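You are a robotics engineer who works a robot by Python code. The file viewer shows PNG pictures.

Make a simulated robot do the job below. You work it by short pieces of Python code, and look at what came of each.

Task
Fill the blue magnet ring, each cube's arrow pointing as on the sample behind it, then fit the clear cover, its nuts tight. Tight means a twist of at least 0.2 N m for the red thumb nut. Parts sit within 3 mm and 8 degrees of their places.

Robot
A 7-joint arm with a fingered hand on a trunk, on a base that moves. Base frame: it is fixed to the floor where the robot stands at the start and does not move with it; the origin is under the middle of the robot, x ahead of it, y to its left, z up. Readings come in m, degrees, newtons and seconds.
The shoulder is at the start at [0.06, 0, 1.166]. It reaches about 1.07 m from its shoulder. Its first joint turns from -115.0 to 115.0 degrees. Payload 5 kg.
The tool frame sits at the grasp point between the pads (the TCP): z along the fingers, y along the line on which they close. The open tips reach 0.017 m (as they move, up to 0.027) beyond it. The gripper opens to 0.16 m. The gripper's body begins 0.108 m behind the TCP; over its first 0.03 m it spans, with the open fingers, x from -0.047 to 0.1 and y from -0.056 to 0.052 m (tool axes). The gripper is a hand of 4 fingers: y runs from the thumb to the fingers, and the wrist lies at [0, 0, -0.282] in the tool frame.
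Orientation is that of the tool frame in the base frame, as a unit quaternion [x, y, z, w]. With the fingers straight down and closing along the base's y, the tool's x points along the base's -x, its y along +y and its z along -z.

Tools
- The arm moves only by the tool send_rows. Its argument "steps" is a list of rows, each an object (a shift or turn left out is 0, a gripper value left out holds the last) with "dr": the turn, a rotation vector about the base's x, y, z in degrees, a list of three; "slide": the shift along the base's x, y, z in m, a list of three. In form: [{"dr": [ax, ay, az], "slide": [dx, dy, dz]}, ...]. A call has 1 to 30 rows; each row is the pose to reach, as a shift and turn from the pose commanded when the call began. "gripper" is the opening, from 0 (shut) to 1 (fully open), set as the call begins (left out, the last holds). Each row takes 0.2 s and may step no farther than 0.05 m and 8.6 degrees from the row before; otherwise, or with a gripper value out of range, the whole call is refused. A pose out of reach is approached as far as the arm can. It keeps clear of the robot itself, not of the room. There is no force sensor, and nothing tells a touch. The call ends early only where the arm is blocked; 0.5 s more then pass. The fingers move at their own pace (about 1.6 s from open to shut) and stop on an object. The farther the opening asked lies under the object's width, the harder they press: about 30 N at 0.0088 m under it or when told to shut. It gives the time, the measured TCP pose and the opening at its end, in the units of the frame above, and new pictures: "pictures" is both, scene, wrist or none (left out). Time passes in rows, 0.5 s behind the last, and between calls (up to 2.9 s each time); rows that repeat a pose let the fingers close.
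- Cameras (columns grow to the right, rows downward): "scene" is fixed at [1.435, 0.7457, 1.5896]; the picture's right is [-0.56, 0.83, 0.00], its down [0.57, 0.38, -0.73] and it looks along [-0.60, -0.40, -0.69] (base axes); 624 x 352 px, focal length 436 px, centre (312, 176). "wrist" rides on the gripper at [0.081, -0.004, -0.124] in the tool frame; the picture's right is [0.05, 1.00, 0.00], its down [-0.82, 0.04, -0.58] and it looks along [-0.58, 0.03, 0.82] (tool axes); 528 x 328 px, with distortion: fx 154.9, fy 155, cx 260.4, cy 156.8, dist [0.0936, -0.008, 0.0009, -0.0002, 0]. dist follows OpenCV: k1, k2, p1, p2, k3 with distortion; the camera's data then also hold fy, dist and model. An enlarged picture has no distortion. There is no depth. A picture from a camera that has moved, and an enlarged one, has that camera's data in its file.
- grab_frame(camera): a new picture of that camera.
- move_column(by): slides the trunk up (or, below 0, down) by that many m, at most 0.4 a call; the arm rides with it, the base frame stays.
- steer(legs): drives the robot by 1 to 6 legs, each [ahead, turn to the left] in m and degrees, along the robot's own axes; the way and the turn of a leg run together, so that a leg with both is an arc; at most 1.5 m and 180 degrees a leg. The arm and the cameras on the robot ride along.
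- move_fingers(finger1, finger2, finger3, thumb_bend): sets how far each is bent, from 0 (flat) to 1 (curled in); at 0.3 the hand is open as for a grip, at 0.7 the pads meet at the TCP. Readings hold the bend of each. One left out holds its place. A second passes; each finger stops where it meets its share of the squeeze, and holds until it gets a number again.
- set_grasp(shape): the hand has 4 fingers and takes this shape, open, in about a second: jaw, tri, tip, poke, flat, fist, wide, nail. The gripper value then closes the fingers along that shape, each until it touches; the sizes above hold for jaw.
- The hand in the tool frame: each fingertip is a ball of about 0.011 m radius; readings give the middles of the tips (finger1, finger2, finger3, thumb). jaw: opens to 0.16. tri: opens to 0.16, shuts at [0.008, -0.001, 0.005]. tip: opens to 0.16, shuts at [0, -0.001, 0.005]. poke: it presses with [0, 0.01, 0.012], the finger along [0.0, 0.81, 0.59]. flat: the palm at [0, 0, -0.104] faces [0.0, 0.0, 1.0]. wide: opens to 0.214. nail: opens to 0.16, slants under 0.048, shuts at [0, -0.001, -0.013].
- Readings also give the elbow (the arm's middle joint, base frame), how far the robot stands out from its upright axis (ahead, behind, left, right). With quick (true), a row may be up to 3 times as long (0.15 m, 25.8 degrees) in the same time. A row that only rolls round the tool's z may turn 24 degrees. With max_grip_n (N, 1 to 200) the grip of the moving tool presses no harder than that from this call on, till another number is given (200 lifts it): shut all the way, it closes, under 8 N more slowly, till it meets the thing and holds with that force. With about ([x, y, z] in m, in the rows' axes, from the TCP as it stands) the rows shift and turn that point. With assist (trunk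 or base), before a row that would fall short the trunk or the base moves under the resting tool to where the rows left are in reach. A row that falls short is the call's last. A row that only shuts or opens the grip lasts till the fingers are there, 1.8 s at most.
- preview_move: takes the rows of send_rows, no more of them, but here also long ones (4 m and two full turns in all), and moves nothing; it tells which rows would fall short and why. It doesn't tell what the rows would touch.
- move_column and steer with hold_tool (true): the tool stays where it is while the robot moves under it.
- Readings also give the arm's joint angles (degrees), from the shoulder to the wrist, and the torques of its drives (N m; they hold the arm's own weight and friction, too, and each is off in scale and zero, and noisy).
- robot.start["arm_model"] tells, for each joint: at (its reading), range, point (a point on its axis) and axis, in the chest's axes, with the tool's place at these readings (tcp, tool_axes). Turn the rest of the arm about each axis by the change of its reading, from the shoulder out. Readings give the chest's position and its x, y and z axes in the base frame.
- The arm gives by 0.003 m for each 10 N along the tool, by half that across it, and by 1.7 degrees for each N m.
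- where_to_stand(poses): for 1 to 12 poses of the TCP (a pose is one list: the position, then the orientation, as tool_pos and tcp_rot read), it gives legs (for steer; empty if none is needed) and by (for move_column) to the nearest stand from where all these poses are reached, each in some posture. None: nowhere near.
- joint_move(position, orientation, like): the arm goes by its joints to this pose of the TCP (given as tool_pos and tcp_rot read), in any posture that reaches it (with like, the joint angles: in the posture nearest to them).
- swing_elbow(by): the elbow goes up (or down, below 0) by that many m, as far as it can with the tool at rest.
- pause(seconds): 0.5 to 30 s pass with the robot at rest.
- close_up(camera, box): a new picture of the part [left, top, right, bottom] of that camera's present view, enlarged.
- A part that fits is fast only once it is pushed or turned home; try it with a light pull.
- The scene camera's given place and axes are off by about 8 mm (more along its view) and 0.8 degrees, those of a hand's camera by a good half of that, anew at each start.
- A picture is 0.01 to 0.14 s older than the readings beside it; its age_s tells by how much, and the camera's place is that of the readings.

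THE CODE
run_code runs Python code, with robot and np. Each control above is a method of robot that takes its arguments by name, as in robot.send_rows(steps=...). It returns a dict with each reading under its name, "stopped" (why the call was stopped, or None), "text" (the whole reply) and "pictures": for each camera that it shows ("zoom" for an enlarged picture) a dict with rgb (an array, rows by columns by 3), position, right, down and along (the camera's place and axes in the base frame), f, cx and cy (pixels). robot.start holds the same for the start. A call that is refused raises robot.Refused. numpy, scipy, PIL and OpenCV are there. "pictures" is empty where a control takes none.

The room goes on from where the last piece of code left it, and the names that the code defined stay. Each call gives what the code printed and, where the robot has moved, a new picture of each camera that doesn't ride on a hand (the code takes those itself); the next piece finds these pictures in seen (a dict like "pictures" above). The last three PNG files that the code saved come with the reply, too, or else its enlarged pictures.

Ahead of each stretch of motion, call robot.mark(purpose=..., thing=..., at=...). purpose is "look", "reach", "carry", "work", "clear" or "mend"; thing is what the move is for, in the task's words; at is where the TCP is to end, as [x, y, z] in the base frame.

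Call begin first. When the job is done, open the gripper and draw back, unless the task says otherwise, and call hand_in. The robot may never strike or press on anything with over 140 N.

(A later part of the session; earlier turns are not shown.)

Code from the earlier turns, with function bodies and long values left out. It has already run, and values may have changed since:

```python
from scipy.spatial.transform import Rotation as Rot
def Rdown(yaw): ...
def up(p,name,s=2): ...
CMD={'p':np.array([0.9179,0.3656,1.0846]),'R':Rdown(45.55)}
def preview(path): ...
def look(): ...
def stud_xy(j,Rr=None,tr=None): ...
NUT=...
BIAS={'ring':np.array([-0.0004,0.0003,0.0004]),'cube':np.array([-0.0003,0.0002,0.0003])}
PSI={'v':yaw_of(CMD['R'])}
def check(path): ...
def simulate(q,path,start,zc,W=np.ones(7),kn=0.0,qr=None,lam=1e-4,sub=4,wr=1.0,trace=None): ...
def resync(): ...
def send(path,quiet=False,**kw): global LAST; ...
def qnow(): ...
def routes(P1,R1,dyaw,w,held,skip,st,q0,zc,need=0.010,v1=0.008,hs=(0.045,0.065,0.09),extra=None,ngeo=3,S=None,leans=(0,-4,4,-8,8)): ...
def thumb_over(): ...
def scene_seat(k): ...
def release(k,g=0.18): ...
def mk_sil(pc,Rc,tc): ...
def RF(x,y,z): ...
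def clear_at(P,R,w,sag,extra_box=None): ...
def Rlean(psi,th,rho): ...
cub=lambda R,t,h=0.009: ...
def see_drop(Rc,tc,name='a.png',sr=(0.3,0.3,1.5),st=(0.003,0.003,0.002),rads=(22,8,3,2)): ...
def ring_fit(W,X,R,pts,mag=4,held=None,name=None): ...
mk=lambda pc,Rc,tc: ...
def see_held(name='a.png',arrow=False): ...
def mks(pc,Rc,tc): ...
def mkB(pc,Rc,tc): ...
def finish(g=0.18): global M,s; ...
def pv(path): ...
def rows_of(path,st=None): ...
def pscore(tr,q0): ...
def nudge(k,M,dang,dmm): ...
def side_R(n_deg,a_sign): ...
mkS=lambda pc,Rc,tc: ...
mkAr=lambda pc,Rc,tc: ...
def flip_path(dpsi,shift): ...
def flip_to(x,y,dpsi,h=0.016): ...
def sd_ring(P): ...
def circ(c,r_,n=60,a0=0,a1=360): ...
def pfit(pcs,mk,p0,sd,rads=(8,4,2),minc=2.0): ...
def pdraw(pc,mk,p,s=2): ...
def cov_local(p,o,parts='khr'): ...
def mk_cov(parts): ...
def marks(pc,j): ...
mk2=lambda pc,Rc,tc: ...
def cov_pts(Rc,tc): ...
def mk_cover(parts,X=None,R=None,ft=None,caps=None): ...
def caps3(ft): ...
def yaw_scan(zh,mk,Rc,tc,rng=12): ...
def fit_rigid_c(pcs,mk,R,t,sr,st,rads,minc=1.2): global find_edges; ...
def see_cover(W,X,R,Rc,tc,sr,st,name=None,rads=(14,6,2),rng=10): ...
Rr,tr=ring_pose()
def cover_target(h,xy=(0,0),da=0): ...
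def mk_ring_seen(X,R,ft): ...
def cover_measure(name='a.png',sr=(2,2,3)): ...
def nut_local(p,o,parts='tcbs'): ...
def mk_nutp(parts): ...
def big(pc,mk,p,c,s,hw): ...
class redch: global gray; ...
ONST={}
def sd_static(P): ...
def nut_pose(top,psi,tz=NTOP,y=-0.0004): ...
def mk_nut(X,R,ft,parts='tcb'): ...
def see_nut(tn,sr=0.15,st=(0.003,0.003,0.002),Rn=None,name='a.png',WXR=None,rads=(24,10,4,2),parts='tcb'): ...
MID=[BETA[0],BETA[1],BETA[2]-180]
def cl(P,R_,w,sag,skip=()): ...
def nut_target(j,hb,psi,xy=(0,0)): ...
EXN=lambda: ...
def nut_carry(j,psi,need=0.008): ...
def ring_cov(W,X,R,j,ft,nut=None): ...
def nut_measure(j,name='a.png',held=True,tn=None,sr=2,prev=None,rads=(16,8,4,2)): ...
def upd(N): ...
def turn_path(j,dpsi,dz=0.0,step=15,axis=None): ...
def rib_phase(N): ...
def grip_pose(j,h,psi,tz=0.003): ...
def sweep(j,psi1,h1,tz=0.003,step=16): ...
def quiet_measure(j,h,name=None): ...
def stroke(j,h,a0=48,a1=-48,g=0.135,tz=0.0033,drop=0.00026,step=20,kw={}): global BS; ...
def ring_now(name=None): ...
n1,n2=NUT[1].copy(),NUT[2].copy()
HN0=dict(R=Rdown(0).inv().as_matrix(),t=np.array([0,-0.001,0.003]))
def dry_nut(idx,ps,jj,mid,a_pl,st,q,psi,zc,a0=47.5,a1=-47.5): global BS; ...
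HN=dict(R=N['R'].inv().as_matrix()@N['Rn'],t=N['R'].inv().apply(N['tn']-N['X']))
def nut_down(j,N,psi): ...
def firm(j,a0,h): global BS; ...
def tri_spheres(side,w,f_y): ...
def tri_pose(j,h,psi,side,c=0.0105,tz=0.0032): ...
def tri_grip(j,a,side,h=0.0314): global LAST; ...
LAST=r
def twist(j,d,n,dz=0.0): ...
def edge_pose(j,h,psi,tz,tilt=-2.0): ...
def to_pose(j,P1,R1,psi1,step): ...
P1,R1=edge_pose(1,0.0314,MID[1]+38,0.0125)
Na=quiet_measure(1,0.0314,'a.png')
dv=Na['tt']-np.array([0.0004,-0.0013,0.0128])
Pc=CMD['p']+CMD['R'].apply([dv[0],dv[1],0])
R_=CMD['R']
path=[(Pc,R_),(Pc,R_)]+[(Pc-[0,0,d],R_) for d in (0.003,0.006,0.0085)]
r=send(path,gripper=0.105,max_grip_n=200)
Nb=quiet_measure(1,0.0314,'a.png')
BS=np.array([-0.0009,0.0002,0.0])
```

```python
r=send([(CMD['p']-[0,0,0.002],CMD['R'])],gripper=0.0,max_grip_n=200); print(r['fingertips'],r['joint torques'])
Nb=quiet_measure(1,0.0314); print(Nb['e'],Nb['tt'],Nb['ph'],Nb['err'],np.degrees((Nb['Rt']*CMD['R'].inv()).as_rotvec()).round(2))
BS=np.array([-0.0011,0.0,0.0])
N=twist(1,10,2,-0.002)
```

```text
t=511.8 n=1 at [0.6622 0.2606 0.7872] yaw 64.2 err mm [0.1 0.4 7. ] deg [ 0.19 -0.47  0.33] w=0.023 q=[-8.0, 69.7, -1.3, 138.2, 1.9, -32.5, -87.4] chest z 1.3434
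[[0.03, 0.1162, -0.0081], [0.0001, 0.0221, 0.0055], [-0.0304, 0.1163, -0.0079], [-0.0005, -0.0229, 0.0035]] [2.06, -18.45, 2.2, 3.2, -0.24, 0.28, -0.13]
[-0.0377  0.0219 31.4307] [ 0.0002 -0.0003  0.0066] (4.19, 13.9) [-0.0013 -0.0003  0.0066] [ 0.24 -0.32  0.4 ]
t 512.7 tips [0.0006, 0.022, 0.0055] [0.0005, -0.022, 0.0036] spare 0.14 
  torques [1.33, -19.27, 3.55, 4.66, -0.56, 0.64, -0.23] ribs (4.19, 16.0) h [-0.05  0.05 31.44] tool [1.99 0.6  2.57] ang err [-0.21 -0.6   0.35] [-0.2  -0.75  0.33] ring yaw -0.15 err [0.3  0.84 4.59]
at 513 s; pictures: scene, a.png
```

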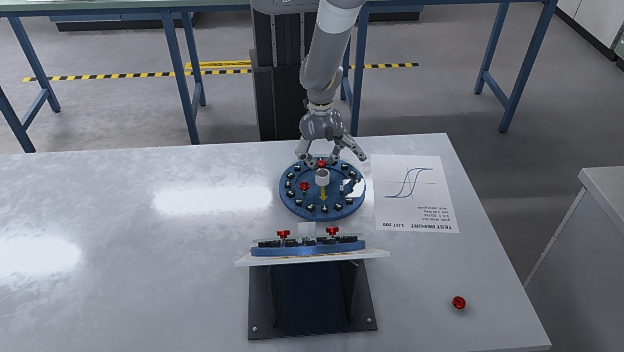

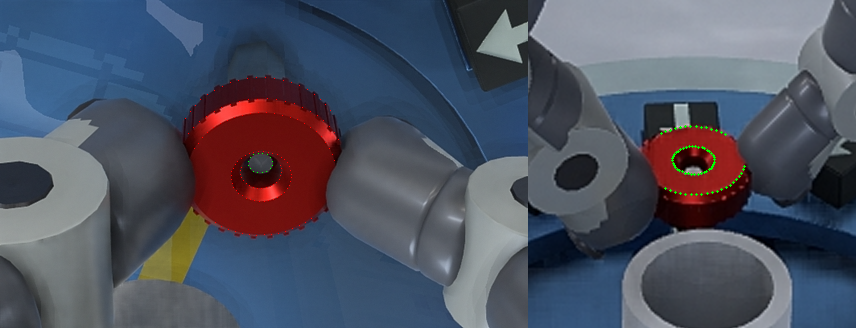

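```python
BS=np.array([-0.0015,0.0003,0.0006])
P1,R1=edge_pose(1,0.0314,MID[1]+38,0.0028)
robot.mark(purpose='work',thing='red thumb nut: tighten it',at=[float(v) for v in P1])
r=send([(CMD['p']+[0,0,0.003],CMD['R'])],gripper=0.21,quiet=True) if False else None
first=(CMD['p']+[0,0,0.0045],CMD['R']); keep=dict(CMD); CMD['p']=first[0]; path=[first]+to_pose(1,P1,R1,MID[1]+38,7.5); CMD.update(keep)
r=send(path,gripper=0.21); PSI['v']=MID[1]+38
Na=quiet_measure(1,0.0314,'a.png'); print(Na['e'],Na['tt'],Na['ph'],Na['err'],r['joint torques'],r['fingertips'])
```

```text
t=514.0 n=4 at [0.6615 0.2601 0.7894] yaw 74.2 err mm [ 0.  -0.6  0.9] deg [ 0.04 -0.04 -0.28] w=0.0324 q=[-10.5, 70.7, -2.9, 137.2, -1.6, -32.1, -92.0] chest z 1.346
[-0.0163  0.0062 31.4901] [-0.     -0.0012  0.0028] (4.16, 14.7) [-0.0016  0.0003  0.0007] [2.05, -22.12, 1.49, 5.02, -0.08, 0.06, -0.27] [[0.0304, 0.1123, -0.0059], [-0.0001, 0.0276, 0.007], [-0.0297, 0.1115, -0.0043], [0.0003, -0.0264, 0.0033]]
at 514 s; pictures: scene, a.png
```

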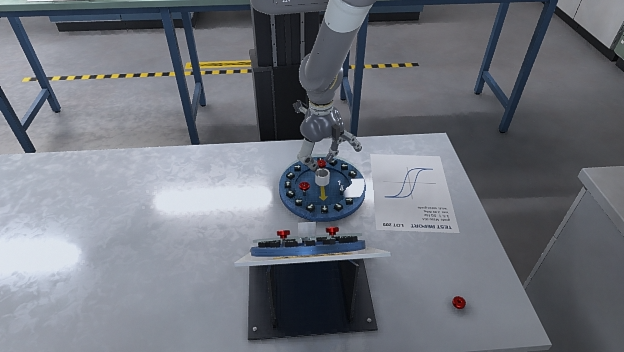

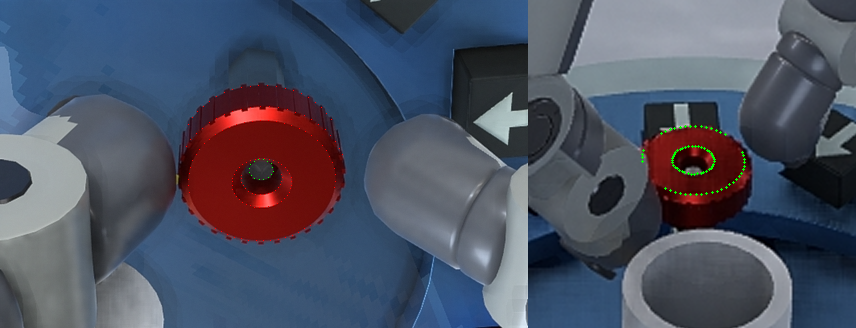

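```python
r=send([(CMD['p'],CMD['R'])],gripper=0.0,max_grip_n=200); print(r['fingertips'],r['joint torques'])
Nb=quiet_measure(1,0.0314); print(Nb['e'],Nb['tt'],Nb['ph'],Nb['err'],np.degrees((Nb['Rt']*CMD['R'].inv()).as_rotvec()).round(2))
BS=np.array([-0.0014,0.0003,0.0])
N=twist(1,10,2,0)
```

```text
t=515.5 n=1 at [0.6615 0.2601 0.7894] yaw 74.2 err mm [-0.1 -0.1  0.1] deg [-0.01 -0.36 -0.44] w=0.0214 q=[-10.8, 70.7, -3.0, 137.2, -1.2, -32.2, -92.0] chest z 1.3459
[[0.0301, 0.1139, -0.0063], [-0.0005, 0.0195, 0.006], [-0.0306, 0.1139, -0.0065], [-0.0005, -0.022, 0.0031]] [2.32, -22.23, 2.6, 5.0, -0.8, 0.2, -0.29]
[-0.0678  0.0386 31.4564] [-0.     -0.0004  0.0027] (4.17, 14.0) [-0.0009  0.0002  0.0005] [ 0.01 -0.31 -0.12]
t 516.3 tips [-0.0005, 0.0195, 0.006] [-0.0005, -0.022, 0.0031] spare 0.25 
  torques [2.14, -22.94, -0.08, 5.47, 0.42, 0.42, 0.07] ribs (3.46, 14.2) h [-0.06  0.02 31.48] tool [ 0.1  -0.27  2.77] ang err [ 0.29 -0.25  0.73] [ 0.27 -0.15  0.55] ring yaw -0.12 err [-0.78  0.05  0.62]
at 516 s; pictures: scene, a.png
```

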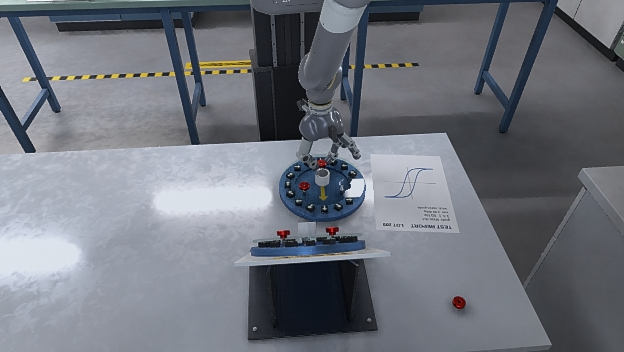

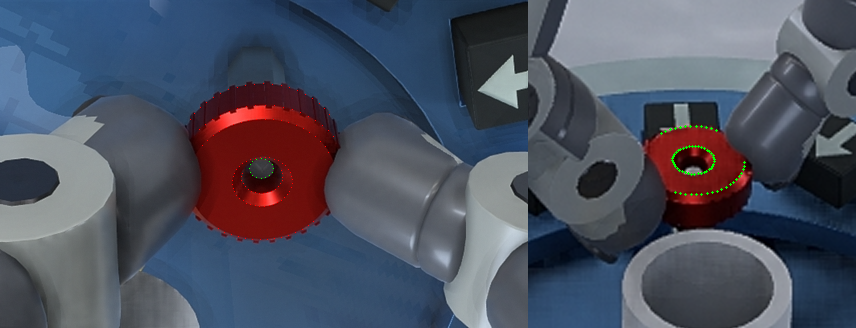

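```python
N=twist(1,6,2,0)
```

```text
t 517.1 tips [-0.0005, 0.0195, 0.006] [-0.0005, -0.022, 0.0031] spare 0.27 
  torques [2.84, -24.54, 1.71, 2.13, 0.14, -0.63, -0.19] ribs (3.83, 14.1) h [-0.05  0.05 31.46] tool [-3.09  0.01  2.63] ang err [-0.11 -0.2   0.45] [-0.14 -0.28  0.23] ring yaw -0.11 err [-2.23 -2.84  0.45]
at 517 s; pictures: scene, a.png
```

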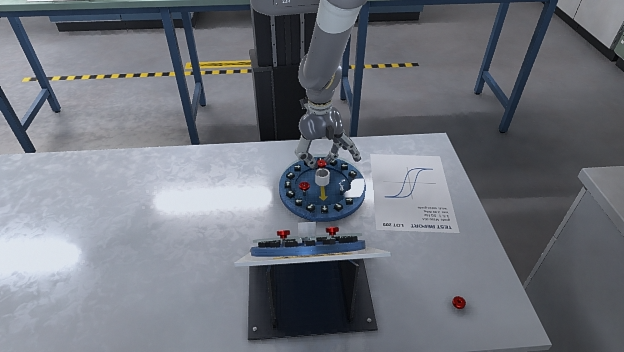

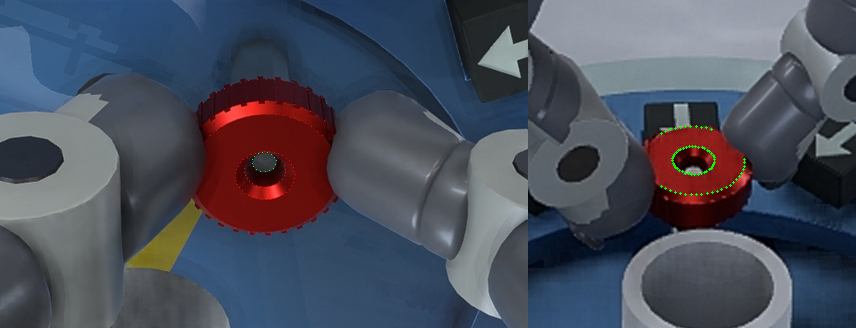

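```python
ONST[1]=0.0314
```

```text
at 517 s; pictures: none, as the robot has not moved
```

```python
NUT[2]=None; ps=70.0
P,R_=nut_pose(n2,ps,tz=0.0035); Pa=P+[0,0,0.074]; zc=LAST['chest position'][2]
st0=dict(p=CMD['p']+[0,0,0.0005],R=CMD['R'])
oo=routes(Pa,R_,ps-PSI['v'],0.036,False,None,st0,qnow(),zc,need=0.008,hs=(0.05,0.06,0.075),v1=0.015)
for o in oo[:4]: print(len(o['path']),o['q'].round(0),o['d'],o['lean'],o['c'],round(o['bad']))
o=oo[0]; print(np.array([p for p,_ in o['path']]).round(3)); print(preview(o['path']).split('\nfingertips')[0])
q2=simulate(o['q'],[(P,R_)],(P+[0,0,0.014],R_),zc-0.06); print(q2.round(0))
sv=dict(HN); HN.update(HN0)
P2,R2=nut_target(0,0.0315,96.2+24); oo2=routes(P2,R2,96.2+24-ps,0.023,True,None,dict(p=P,R=R_),q2,zc-0.06,need=0.008,extra=EXN(),hs=(0.045,0.06,0.075),ngeo=2); o2=oo2[0]; print(' carry',len(o2['path']),o2['q'].round(0),o2['d'],o2['lean'],o2['c'],round(o2['bad']))
HN.update(sv)
q=o2['q']; pr=(P2,R2); a=24
for n_ in range(5):
    b_=-47.5 if n_%2==0 else 47.5; path=[nut_pose(stud_xy(0)+[0,0,0.033],96.2+x) for x in np.linspace(a,b_,7)[1:]]; q=simulate(q,path,pr,zc-0.06); pr=path[-1]; a=b_; print(b_,q.round(0))
print(robot.start['arm_model'] and [j_['range'] for j_ in robot.start['arm_model']['joints']] if 'joints' in robot.start['arm_model'] else robot.start['arm_model'])
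```

```text
15 [ -19.   89.    0.   37.  -17.   64. -113.] (0.05, None, 0, 0) 0 (0.008, 'on1', 0) 0
15 [ -19.   89.   -0.   37.  -17.   64. -113.] (0.05, (0.86, -0.08), 0, 0) 0 (0.0081, 'on1', 0) 0
15 [ -19.   89.   -0.   37.  -17.   64. -113.] (0.05, (0.86, -0.08), 0, 0) 0 (0.0081, 'on1', 0) 0
15 [ -20.   89.   -4.   37.  -12.   64. -115.] (0.05, None, 0, 0) -4 (0.008, 'on1', 0) 0
[[0.662 0.26  0.81 ]
 [0.669 0.281 0.829]
 [0.684 0.319 0.833]
 [0.7   0.36  0.835]
 [0.716 0.402 0.837]
 [0.732 0.443 0.839]
 [0.748 0.484 0.841]
 [0.764 0.526 0.843]
 [0.779 0.567 0.845]
 [0.795 0.608 0.847]
 [0.81  0.647 0.849]
 [0.823 0.679 0.851]
 [0.833 0.707 0.852]
 [0.841 0.728 0.848]
 [0.844 0.734 0.833]]
every row is in reach
[ -19.   91.    0.   34.  -18.   64. -113.]
 carry 15 [ -17.   54.   -4.  134.  -22.   -9. -124.] (0.045, None, 0, 0) 0 (0.0139, 'table', 0) 0
-47.5 [-10.  56.   2. 132.  13. -10. -90.]
47.5 [ -20.   56.   -7.  132.  -32.  -12. -135.]
-47.5 [-10.  56.   2. 132.  13. -10. -90.]
47.5 [ -20.   56.   -7.  132.  -32.  -12. -135.]
-47.5 [-10.  56.   2. 132.  13. -10. -90.]
{'at': [10.76, 19.4, 2.03, 112.3, -15.91, 56.41, -113.26], 'range': [[-112.0, 112.0], [-18.0, 155.0], [-147.0, 147.0], [2.0, 147.0], [-164.0, 164.0], [-164.0, 164.0], [-172.0, 172.0]], 'point': [[0.0599, 0.0, -0.0999], [0.0599, 0.0, 0.0001], [0.0978, -0.0072, 0.1095], [0.223, -0.0296, 0.3519], [0.342, -0.0475, 0.2977], [0.5395, -0.0761, 0.12], [0.5395, -0.0761, 0.05]], 'axis': [[0.0, 0.0, -1.0], [0.1868, 0.9824, 0.0], [0.3263, -0.0621, 0.9432], [0.1538, 0.988, 0.0118], [0.7391, -0.1071, -0.665], [0.3421, 0.7956, -0.5], [0.0, 0.0002, -1.0]], 'slides': [False, False, False, False, False, False, False], 'tcp': [0.5395, -0.0761, -0.1618], 'tool_axes': [[-1.0, 0.0001, 0.0], [0.0001, 1.0, 0.0002], [0.0,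 0.0002, -1.0]]}
at 517 s; pictures: scene
```

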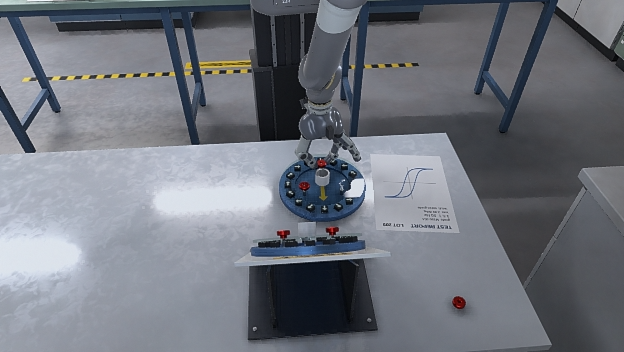

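```python
check(o['path'])
robot.mark(purpose='reach',thing='red thumb nut (the last one, on the table)',at=[float(v) for v in P])
r=send([(st0['p'],st0['R'])]+o['path'],gripper=0.22); PSI['v']=ps
print(r['fingertips'],r['trunk travel left (down, up)'] if 'trunk travel left (down, up)' in r else '')
A=see_nut(n2,st=(0.005,0.005,0.002),parts='tcbse'); print(A['tn'])
```

```text
t=521.7 n=16 at [0.8436 0.7339 0.8335] yaw 70.0 err mm [-1.  -0.5  1.7] deg [ 0.04 -0.25 -0.04] w=0.0342 q=[-18.6, 88.1, 0.7, 38.5, -17.8, 62.4, -112.0] chest z 1.3451
[[0.0299, 0.1258, -0.0157], [-0.0005, 0.0285, 0.0077], [-0.0297, 0.1242, -0.0148], [-0.0002, -0.0305, 0.0045]] [-0.955, 0.035]
  true-cmd mm [-0.97 -1.06  0.88] deg [ 0.19 -0.24  0.02]
  nut in tool [-1.95 -0.6  78.13] tilt [ 0.   -0.01] 110 153 0.11 [0.21 0.96 0.26] [0.15 0.15 0.   0.09 0.25 0.62]
[0.8442 0.7347 0.7562]
at 522 s; pictures: scene, a.png
```

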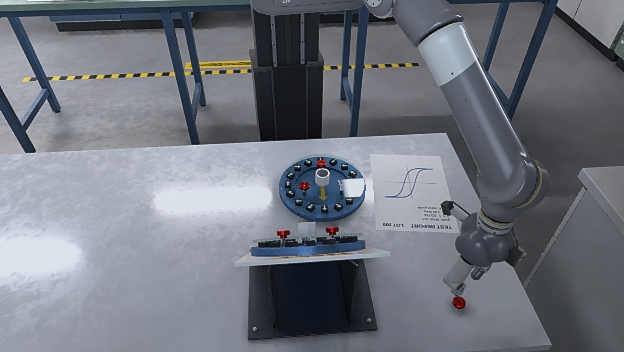

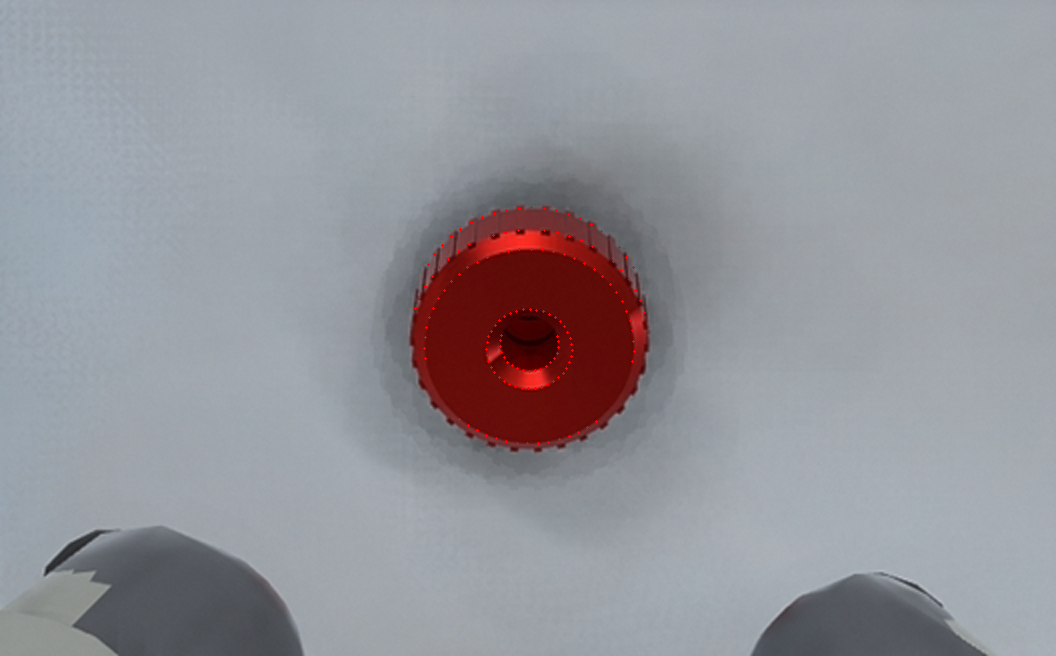

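```python
r=robot.move_column(by=-0.06); print(r['text'].split('\njoint')[0][:300]); z0=LAST['chest position'][2]; LAST=r
CMD['p']=CMD['p']+[0,0,r['chest position'][2]-z0]; print(CMD['p'],r['tool_pos'],r['chest position'],r['joint angles'])
rs=resync(); print(rs,rs-CMD['p'])
A=see_nut(A['tn'],parts='tcbse'); print(A['tn'])
```

```text
time: 523.1
tool_pos: [0.8418, 0.7328, 0.7744]
tcp_rot: [-0.573, 0.819, 0.001, 0.003]
width: 0.0342
shape: tip
bend: [0.02, 0.61, 0.02, 0.61]
fingertips: [[0.0299, 0.1258, -0.0157], [-0.0005, 0.0285, 0.0077], [-0.0297, 0.1242, -0.0148], [-0.0002, -0.0305, 0.0045]]
[0.8436 0.7339 0.775 ] [0.8418, 0.7328, 0.7744] [0.4846, 0.0341, 1.2866] [-18.8, 88.4, 0.0, 38.1, -16.9, 62.4, -112.3]
[[0.8434 0.7329 0.7731]
 [0.8431 0.7325 0.7749]
 [0.8431 0.7335 0.7741]
 [0.8431 0.7328 0.7749]]
[0.8432 0.7329 0.7742] [-0.0004 -0.0009 -0.0008]
  true-cmd mm [-0.41 -0.92 -0.05] deg [ 0.12 -0.14 -0.04]
  nut in tool [-1.24 -0.64 18.73] tilt [-0.   -0.01] 94 153 0.15 [ 0.07 -0.76 -0.04] [0.15 0.15 0.   0.09 0.26 0.46]
[0.8443 0.7339 0.7562]
at 523 s; pictures: scene, a.png
```

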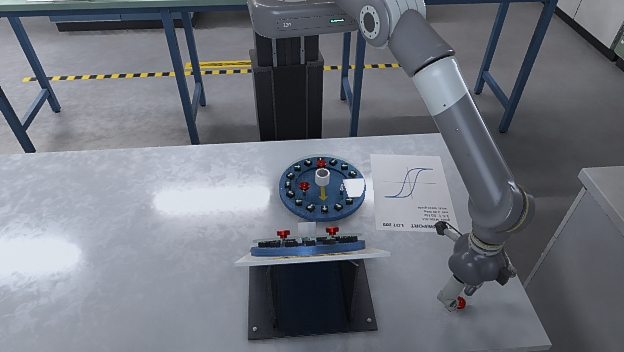

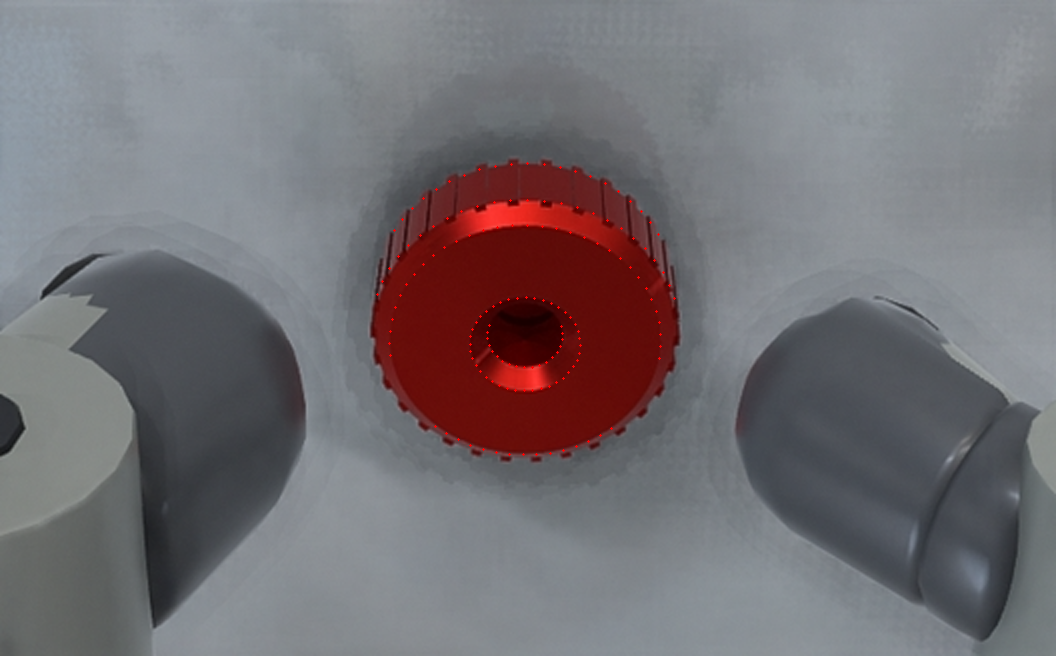

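```python
CMD['p']=rs.copy()
tt=A['R'].inv().apply(A['tn']-A['X']); dv=tt-np.array([0.0,-0.0004,0.0035]); P=CMD['p'].copy(); P1=P+CMD['R'].apply(dv); print(P1)
r=send([(P+(P1-P)*t,CMD['R']) for t in (0.45,0.8,1)]); print(r['fingertips'],r['joint torques'])
A=see_nut(A['tn'],parts='tcbse',rads=(8,4,2)); print(A['tn'])
```

```text
[0.8438 0.734  0.759 ]
t=524.0 n=3 at [0.8438 0.734  0.759 ] yaw 70.0 err mm [-0.6 -0.8  0.9] deg [ 0.13 -0.19 -0.04] w=0.0343 q=[-18.9, 91.5, -0.1, 34.1, -17.2, 63.5, -112.7] chest z 1.2867
[[0.0299, 0.1258, -0.0157], [-0.0005, 0.0285, 0.0077], [-0.0297, 0.1242, -0.0148], [-0.0002, -0.0305, 0.0045]] [2.74, -38.21, 1.84, -8.84, -0.18, 0.13, -0.35]
  true-cmd mm [-2.15  0.94 -1.43] deg [ 0.14 -0.13 -0.11]
  nut in tool [ 0.65 -2.26  0.54] tilt [0. 0.] 55 153 0.73 [-0.69 -0.37  0.8 ] [0.15 0.15 0.   0.12 0.3  0.47]
[0.8436 0.7336 0.757 ]
at 524 s; pictures: scene, a.png
```

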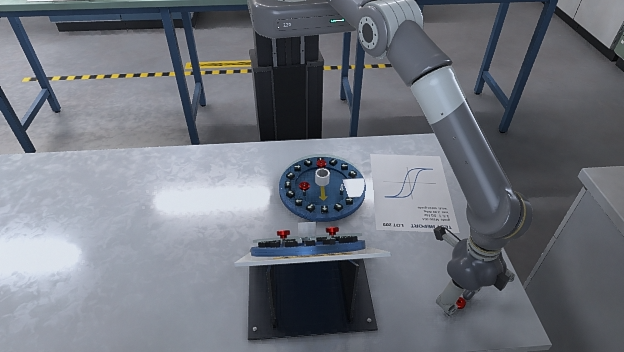

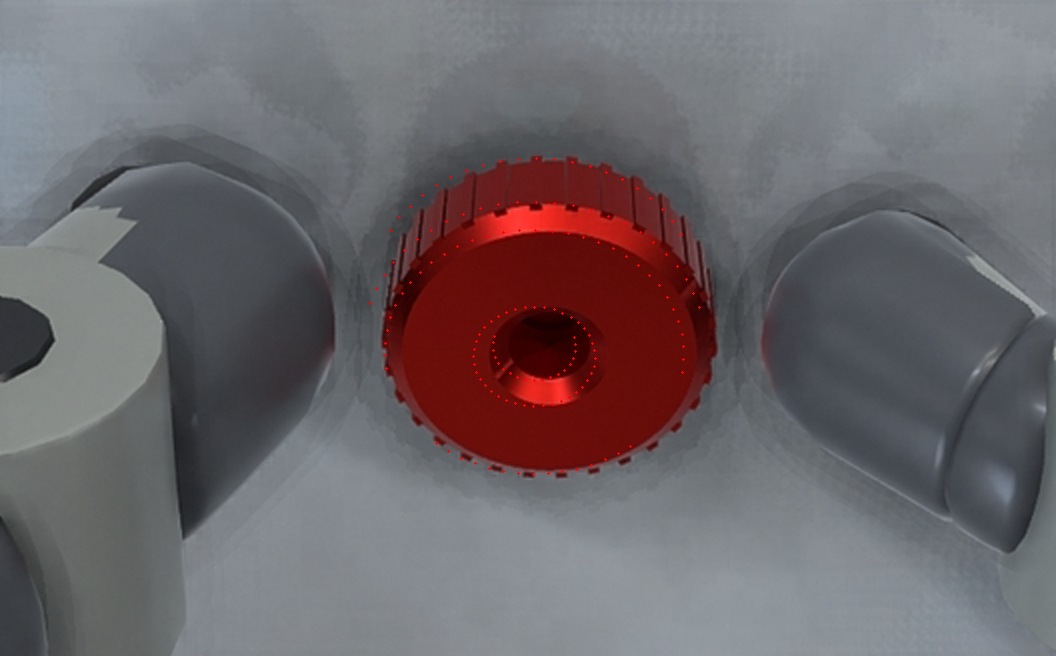

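```python
t0=A['X']+A['R'].apply([0,-0.0004,0.0038])
A=see_nut(t0,parts='tcbse',WXR=(A['W'],A['X'],A['R']),st=(0.004,0.004,0.003)); print(A['tn'])
```

```text
nut in tool [-0.55 -1.01  2.43] tilt [ 0.   -0.01] 115 153 0.16 [0.76 0.31 1.37] [0.14 0.15 0.   0.07 0.2  0.31]
[0.8428 0.7351 0.7551]
at 524 s; pictures: a.png
```

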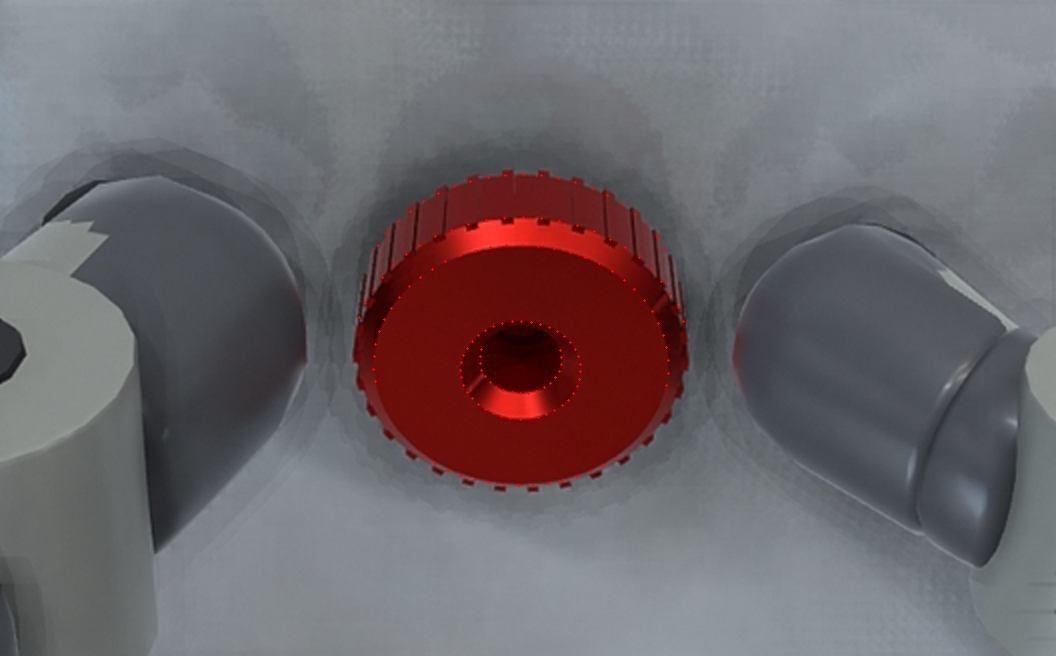

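```python
r=send([(CMD['p'],CMD['R'])],gripper=0.0,max_grip_n=7); print(r['fingertips'],r['joint torques'])
W,X,R=look(); A=see_nut(X+R.apply([-0.0005,-0.001,0.0026]),parts='tcbse',sr=3,WXR=(W,X,R))
HN.update(R=A['R'].inv().as_matrix()@A['Rn'],t=A['R'].inv().apply(A['tn']-A['X'])); print(HN)
MID[0]=96.2
o=nut_carry(0,MID[0]+24); print(np.array([p for p,_ in o['path']]).round(3)); check(o['path'])
```

```text
t=524.7 n=1 at [0.8438 0.734  0.759 ] yaw 70.0 err mm [-0.3 -0.7  1.2] deg [ 0.29 -0.22 -0.04] w=0.0203 q=[-18.9, 91.4, -0.1, 34.2, -17.2, 63.4, -112.7] chest z 1.2867
[[0.0299, 0.1258, -0.0157], [-0.0003, 0.0216, 0.0069], [-0.0297, 0.1242, -0.0148], [0.0001, -0.0248, 0.0057]] [2.26, -37.76, 1.7, -7.9, -0.09, 0.14, -0.29]
  true-cmd mm [-1.88  1.04 -1.05] deg [ 0.18 -0.16 -0.1 ]
  nut in tool [-0.82 -1.13  3.17] tilt [-0.63 -0.52] 103 138 0.29 [ 0.23  0.26 -0.57] [0.58 0.59 0.   0.13 0.39 0.59]
{'R': array([[-0.3437, -0.939 ,  0.0084],
       [-0.939 ,  0.3437,  0.0056],
       [-0.0081, -0.0059, -0.9999]]), 't': array([-0.0008, -0.0011,  0.0032])}
  route 15 [ -16.   54.   -4.  133.  -22.   -8. -125.] (0.045, None, 0, 0) 0 (0.0136, 'table', 0) 0
[[0.844 0.734 0.778]
 [0.844 0.734 0.808]
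 [0.832 0.703 0.825]
 [0.817 0.663 0.825]
 [0.802 0.622 0.825]
 [0.788 0.582 0.825]
 [0.773 0.542 0.826]
 [0.758 0.502 0.826]
 [0.743 0.463 0.826]
 [0.731 0.43  0.826]
 [0.721 0.401 0.826]
 [0.712 0.378 0.826]
 [0.705 0.36  0.823]
 [0.702 0.35  0.815]
 [0.702 0.35  0.806]]
at 525 s; pictures: scene, a.png
```

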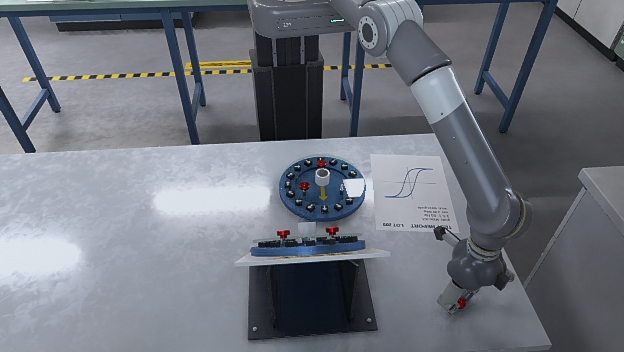

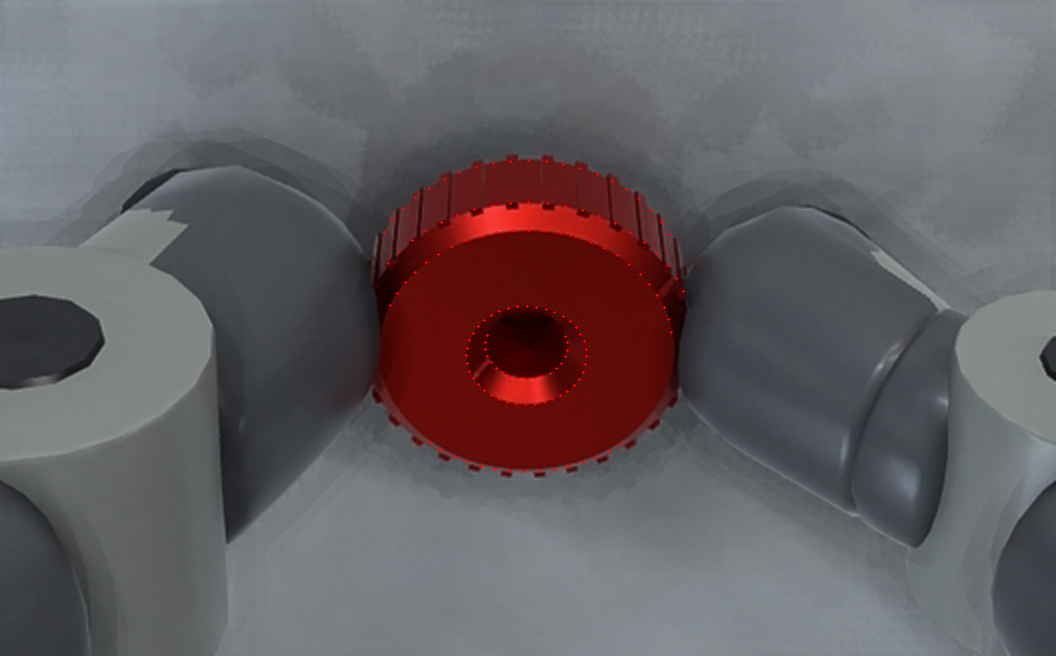

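```python
robot.mark(purpose='carry',thing='red thumb nut onto the last stud',at=[float(v) for v in o['path'][-1][0]-[0,0,0.0127]])
r=send(o['path']); PSI['v']=MID[0]+24; print(r['fingertips'],r['bend'],r['joint torques'])
N=nut_measure(0)
up(N['W'],'w.png')
```

```text
t=528.2 n=15 at [0.7017 0.3503 0.8062] yaw -239.8 err mm [-1.  -0.2 -1.6] deg [-0.21 -0.25 -0.2 ] w=0.022 q=[-17.5, 54.3, -4.7, 133.1, -23.9, -8.7, -121.7] chest z 1.287
[[0.0303, 0.0943, 0.004], [-0.0004, 0.0194, 0.0061], [-0.03, 0.0956, 0.0047], [0.0001, -0.0238, 0.0037]] [0.27, 0.65, 0.27, 0.64] [1.72, -24.63, 0.29, 1.5, -0.25, 0.22, -0.25]
  true-cmd mm [-1.29 -0.32 -2.61] deg [-0.13 -0.22 -0.24]
  ring [np.int64(15), np.int64(1), np.int64(8), np.int64(4)] 484 489 0.18 [-0.02  0.03 -0.07 -0.05  0.61 -1.11] [0.03 0.05 0.06 0.07]
  nut top vs stud [-0.23 -1.09 46.56] (wrist only [-0.28 -1.01 46.43] ) bottom [-0.   -1.37 30.76] tilt [-0.8  1. ] 88 133 0.11 | in tool [-0.79 -1.33  2.42] | track err [-1.34 -0.96 -1.49] [-0.11 -0.26 -0.17]
at 528 s; pictures: scene, a.png, w.png
```

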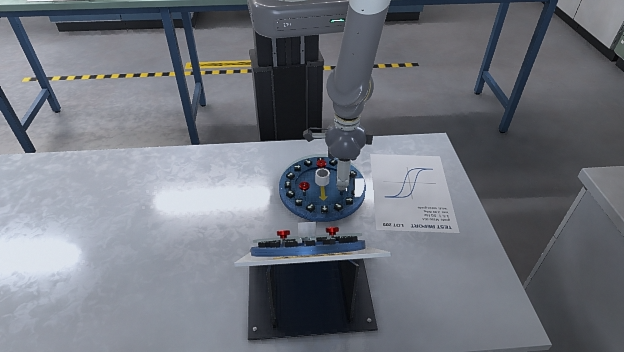

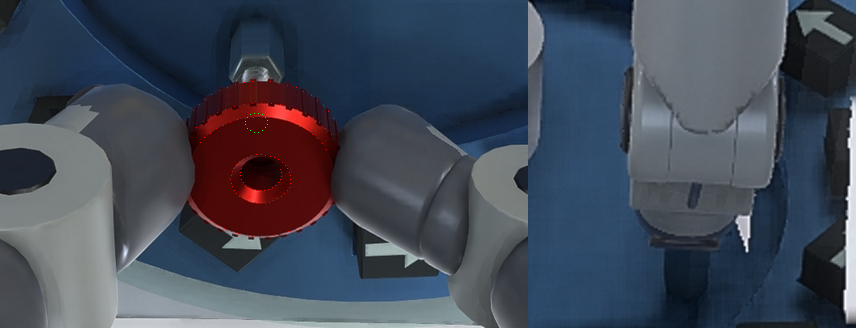

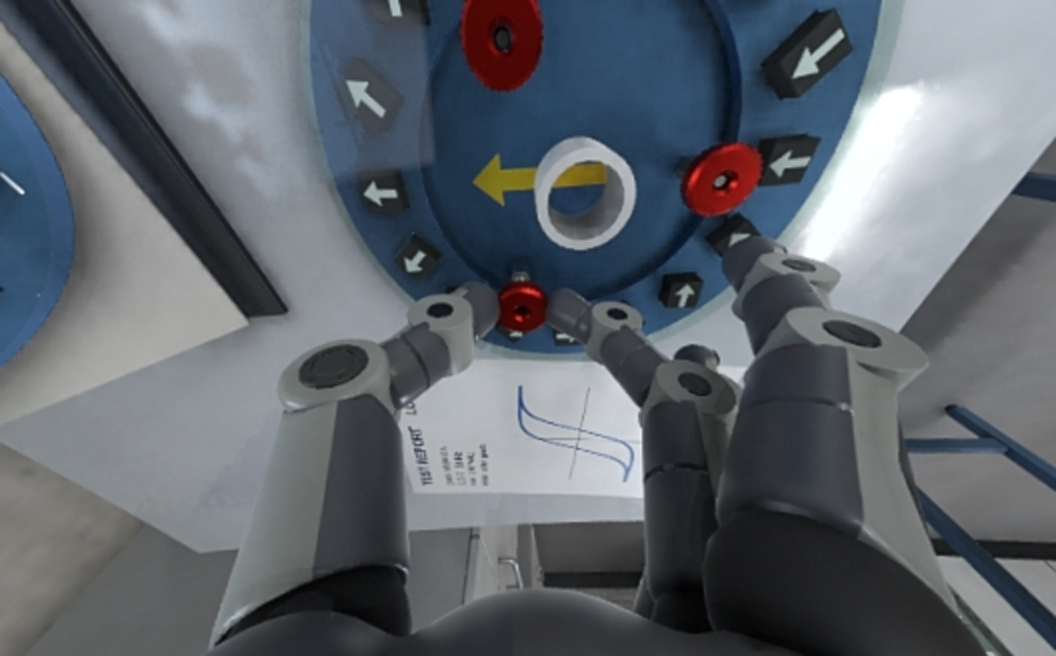

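```python
BIAS['ring']=np.array([-0.0012,-0.0005,-0.0008])
upd(N); P_,R__=nut_target(0,0.0188,PSI['v']); print(cl(P_,R__,0.022,0.27))
N=nut_down(0,N,PSI['v'])
```

```text
{'cover': 2.2}
t=529.5 n=5 at [0.7019 0.3512 0.794 ] yaw -239.8 err mm [-1.6  0.1 -0.6] deg [ 0.49  0.13 -0.2 ] w=0.022 q=[-16.0, 56.3, -4.2, 132.3, -24.1, -11.4, -121.4] chest z 1.2871
[[0.0303, 0.0943, 0.004], [-0.0004, 0.0194, 0.0061], [-0.03, 0.0956, 0.0047], [0.0001, -0.0238, 0.0037]] [1.44, -24.81, 1.49, 1.33, -0.17, -0.08, -0.26]
  true-cmd mm [-1.05  0.93 -1.38] deg [ 0.21  0.08 -0.19]
  ring [np.int64(15), np.int64(1), np.int64(8), np.int64(4)] 440 451 0.19 [-0.1   0.02 -0.05  0.42  1.34 -0.09] [0.04 0.05 0.06 0.06]
  nut top vs stud [-0.27  0.42 35.08] (wrist only [-0.29  0.44 35.06] ) bottom [-0.35  0.5  19.28] tilt [ 0.3 -0.3] 90 132 0.18 | in tool [-0.86 -1.34  2.03] | track err [-1.53 -0.48 -1.2 ] [ 0.31  0.06 -0.14]
at 529 s; pictures: scene, a.png
```

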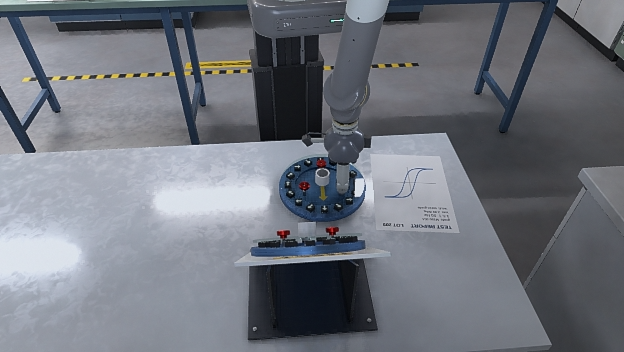

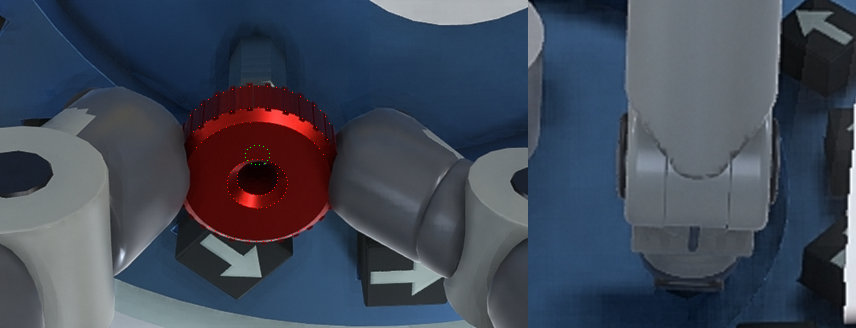

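```python
path=turn_path(0,-71.5,-0.0002,step=15,axis=stud_xy(0)-N['err']*[1,1,0])
cs=[cl(p+N['err'],R_,0.022,0.27) for p,R_ in path]; print(cs); check(path)
assert all(min([v for k,v in c.items() if k!='cover'],default=9)>1.5 for c in cs)
robot.mark(purpose='work',thing='red thumb nut: screw it down',at=[float(v) for v in path[-1][0]])
r=send(path,quick=True); PSI['v']-=71.5; print(r['fingertips'],r['joint torques'])
N=nut_measure(0); N['ph']=rib_phase(N)[30]; print(N['ph'])
```

```text
[{'cover': 2.2}, {'cover': 2.2}, {'cover': 2.2}, {'cover': 2.1}, {'cover': 2.1, 'knob': 3.6}]
t=530.8 n=5 at [0.7016 0.3528 0.7938] yaw 48.7 err mm [-0.5 -0.1  0.2] deg [-0.17 -0.42 -0.54] w=0.0219 q=[-10.4, 56.0, 1.8, 132.7, 12.8, -10.9, -88.5] chest z 1.2866
[[0.0303, 0.0943, 0.004], [-0.0004, 0.0194, 0.0061], [-0.03, 0.0956, 0.0047], [0.0001, -0.0238, 0.0037]] [2.65, -26.3, 2.14, -0.24, -0.28, -0.43, -0.35]
  true-cmd mm [-0.93 -0.96  0.69] deg [-0.24 -0.4  -0.42]
  ring [np.int64(5), np.int64(12), np.int64(14), np.int64(1)] 495 497 0.18 [-0.03 -0.06 -0.15  0.23 -0.79  0.66] [0.04 0.06 0.05 0.06]
  nut top vs stud [ 0.08  0.19 35.39] (wrist only [ 0.11  0.23 35.33] ) bottom [ 0.04  0.15 19.59] tilt [0.2 0.2] 181 210 0.15 | in tool [-0.2  -1.27  2.78] | track err [-1.27 -0.21  0.06] [-0.2  -0.34 -0.28]
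(-4.67, 20.2)
at 531 s; pictures: scene, a.png
```

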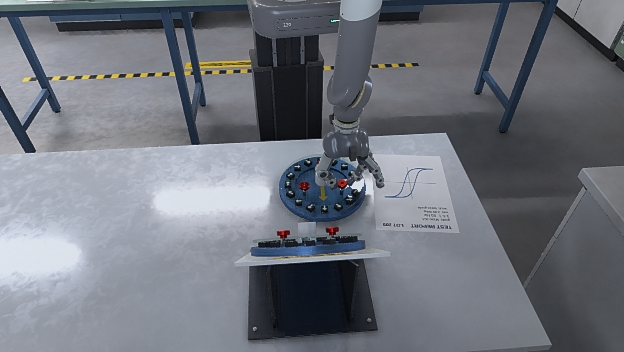

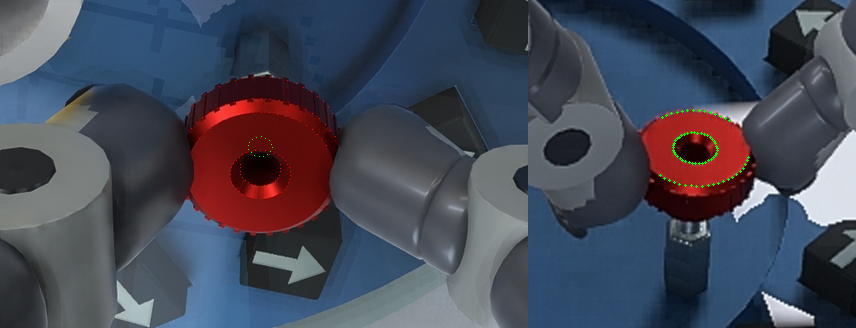

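```python
BS=np.zeros(3)
for h in (0.0352,0.0315):
  for a in (52,47.5,40,32,24,0,-40,-47.5,-52):
    P_,R_=grip_pose(0,h,MID[0]+a,0.0033)
    print(h,a,[ {k:v for k,v in cl(P_,R_,w,sag).items() if k!='cover'} for w,sag in ((0.034,False),(0.034,0.12),(0.034,0.27),(0.022,False))])
```

```text
0.0352 52 [{'knob': -0.0}, {'stud1': 3.1, 'knob': -0.0, 'on1': -8.6}, {'stud1': 3.1, 'knob': -0.0, 'on1': -8.6}, {'knob': 0.4}]
0.0352 47.5 [{'knob': 3.4}, {'stud1': -3.2, 'knob': 3.4, 'on1': -9.9}, {'stud1': -3.2, 'knob': 3.4, 'on1': -9.9}, {'knob': 3.3}]
0.0352 40 [{}, {'stud1': -5.4, 'on1': -9.9}, {'stud1': -5.4, 'on1': -9.9}, {}]
0.0352 32 [{}, {'stud1': 4.5, 'on1': -7.4}, {'stud1': 4.5, 'on1': -7.4}, {}]
0.0352 24 [{}, {}, {}, {}]
0.0352 0 [{}, {}, {}, {}]
0.0352 -40 [{}, {}, {}, {}]
0.0352 -47.5 [{'knob': 4.2}, {'knob': 4.2}, {'knob': 4.2}, {}]
0.0352 -52 [{'knob': 1.9}, {'knob': 1.9}, {'knob': 1.9}, {'knob': 3.1}]
0.0315 52 [{'knob': -1.0}, {'stud1': 2.0, 'knob': -1.0, 'on1': -9.3}, {'stud1': 2.0, 'knob': -1.0, 'on1': -9.3}, {'knob': -0.6}]
0.0315 47.5 [{'knob': 2.6, 'on1': 4.5}, {'stud1': -5.5, 'knob': 2.6, 'on1': -13.6}, {'stud1': -5.5, 'knob': 2.6, 'on1': -13.6}, {'knob': 2.5, 'on1': 4.5}]
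0.0315 40 [{}, {'stud1': -8.9, 'on1': -13.6}, {'stud1': -8.9, 'on1': -13.6}, {}]
0.0315 32 [{}, {'stud1': 3.4, 'on1': -7.9}, {'stud1': 3.4, 'on1': -7.9}, {}]
0.0315 24 [{}, {}, {}, {}]
0.0315 0 [{}, {}, {}, {}]
0.0315 -40 [{}, {}, {}, {}]
0.0315 -47.5 [{'knob': 2.2}, {'knob': 2.2}, {'knob': 2.2}, {'knob': 3.1}]
0.0315 -52 [{'knob': -0.4}, {'knob': -0.4}, {'knob': -0.4}, {'knob': 1.0}]
at 531 s; pictures: none, as the robot has not moved
```

```python
STK=[N]; BS2={0:np.array([-0.0015,-0.0002,-0.0005]),1:np.array([-0.0012,-0.0002,0.0])}; h=0.0354
h=stroke(0,h,26,-46.5,g=0.125,drop=0.0002,tz=0.0033)
print(LAST['bend'],BS2)
if LAST['bend'][0]<0.05:
    h=stroke(0,h,46,-46.5,g=0.125,drop=0.00026,tz=0.0033); print(LAST['bend'],BS2)
```

```text
t=535.0 h 35.25 -> 35.15 slip%12 3.5 back 2.5 tool0 [ 0.6 -0.9  3.5] tool1 [ 0.8 -1.   2.6] spare 0.02,0.19 w 0.0234 tq7 -0.33 yaw err -0.17 q [-11.  56.   1. 132.  11. -10. -88.]
[0.19, 0.65, 0.26, 0.64] {0: array([-0.0017, -0.    , -0.0005]), 1: array([-0.0011, -0.    , -0.0001])}
at 535 s; pictures: scene, a.png
```

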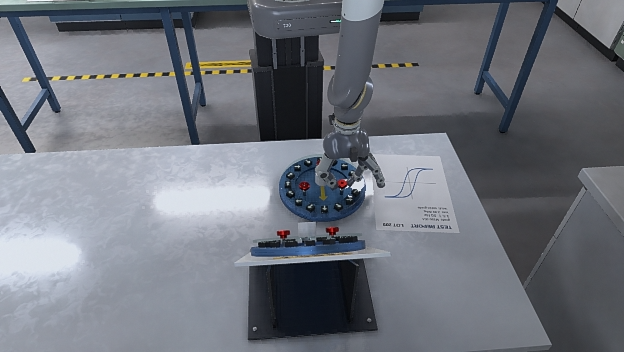

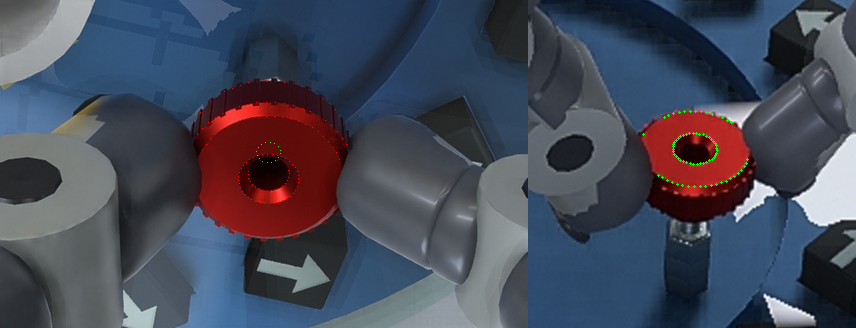

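```python
def stroke(j,h,a0=48,a1=-48,g=0.135,tz=0.0033,drop=0.00026,step=20,kw={}):
    global BS
    BS=BS2[0]; r=send([(CMD['p'],CMD['R'])]+sweep(j,MID[j]+a0,h,tz,step=19),quick=True,gripper=0.21,max_grip_n=200,quiet=True); PSI['v']=MID[j]+a0
    N0=quiet_measure(j,h,'b.png'); assert N0['inf']['med']<0.4 and np.abs(N0['e'][:2]).max()<0.8,(N0['e'],N0['inf']); h=0.5*(N0['tn'][2]-tr[2])+0.5*h; f0=r['bend']; BS2[0]=0.7*BS2[0]+0.3*N0['err']; t0=r['time']; tq0=r['joint torques']
    BS=BS2[1]; r=send([(CMD['p'],CMD['R'])]+sweep(j,MID[j]+a1,h-drop,tz,step=step),quick=True,gripper=g,quiet=True,**kw); PSI['v']=MID[j]+a1
    N1=quiet_measure(j,h-drop,'a.png'); BS2[1]=0.8*BS2[1]+0.2*N1['err']
    slip=(N1['ph'][0]-N0['ph'][0]-(a1-a0)+6)%12-6; back=(N0['ph'][0]-STK[-1]['ph'][0]+6)%12-6 if STK else 0; STK.append(N1); N1['h0']=h; N1['N0']=N0
    print(f"t={t0},{r['time']} h {N0['e'][2]:.2f} -> {N1['e'][2]:.2f} slip%12 {slip:.1f} back {back:.1f} tool0 {(N0['tt']*1000).round(1)} tool1 {(N1['tt']*1000).round(1)} spare {f0[0]},{r['bend'][0]} w {r['width']} tq7 {tq0[6]},{r['joint torques'][6]} yaw err {np.degrees((N1['Rt']*CMD['R'].inv()).as_rotvec())[2]:.2f} q {np.round(r['joint angles'])}")
    return N1['tn'][2]-tr[2]
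h=stroke(0,h,46,-46.5,g=0.125,drop=0.00026,tz=0.0033); up(STK[-1]['N0']['W'],'w.png')
```

```text
t=537.3,539.4 h 35.14 -> 34.92 slip%12 -5.6 back -0.1 tool0 [-0.7 -0.2  3.4] tool1 [ 0.4 -0.1  3. ] spare 0.01,0.26 w 0.0225 tq7 -0.23,-0.3 yaw err -0.42 q [-11.  56.   1. 132.  11.  -9. -88.]
at 539 s; pictures: scene, b.png, a.png, w.png
```

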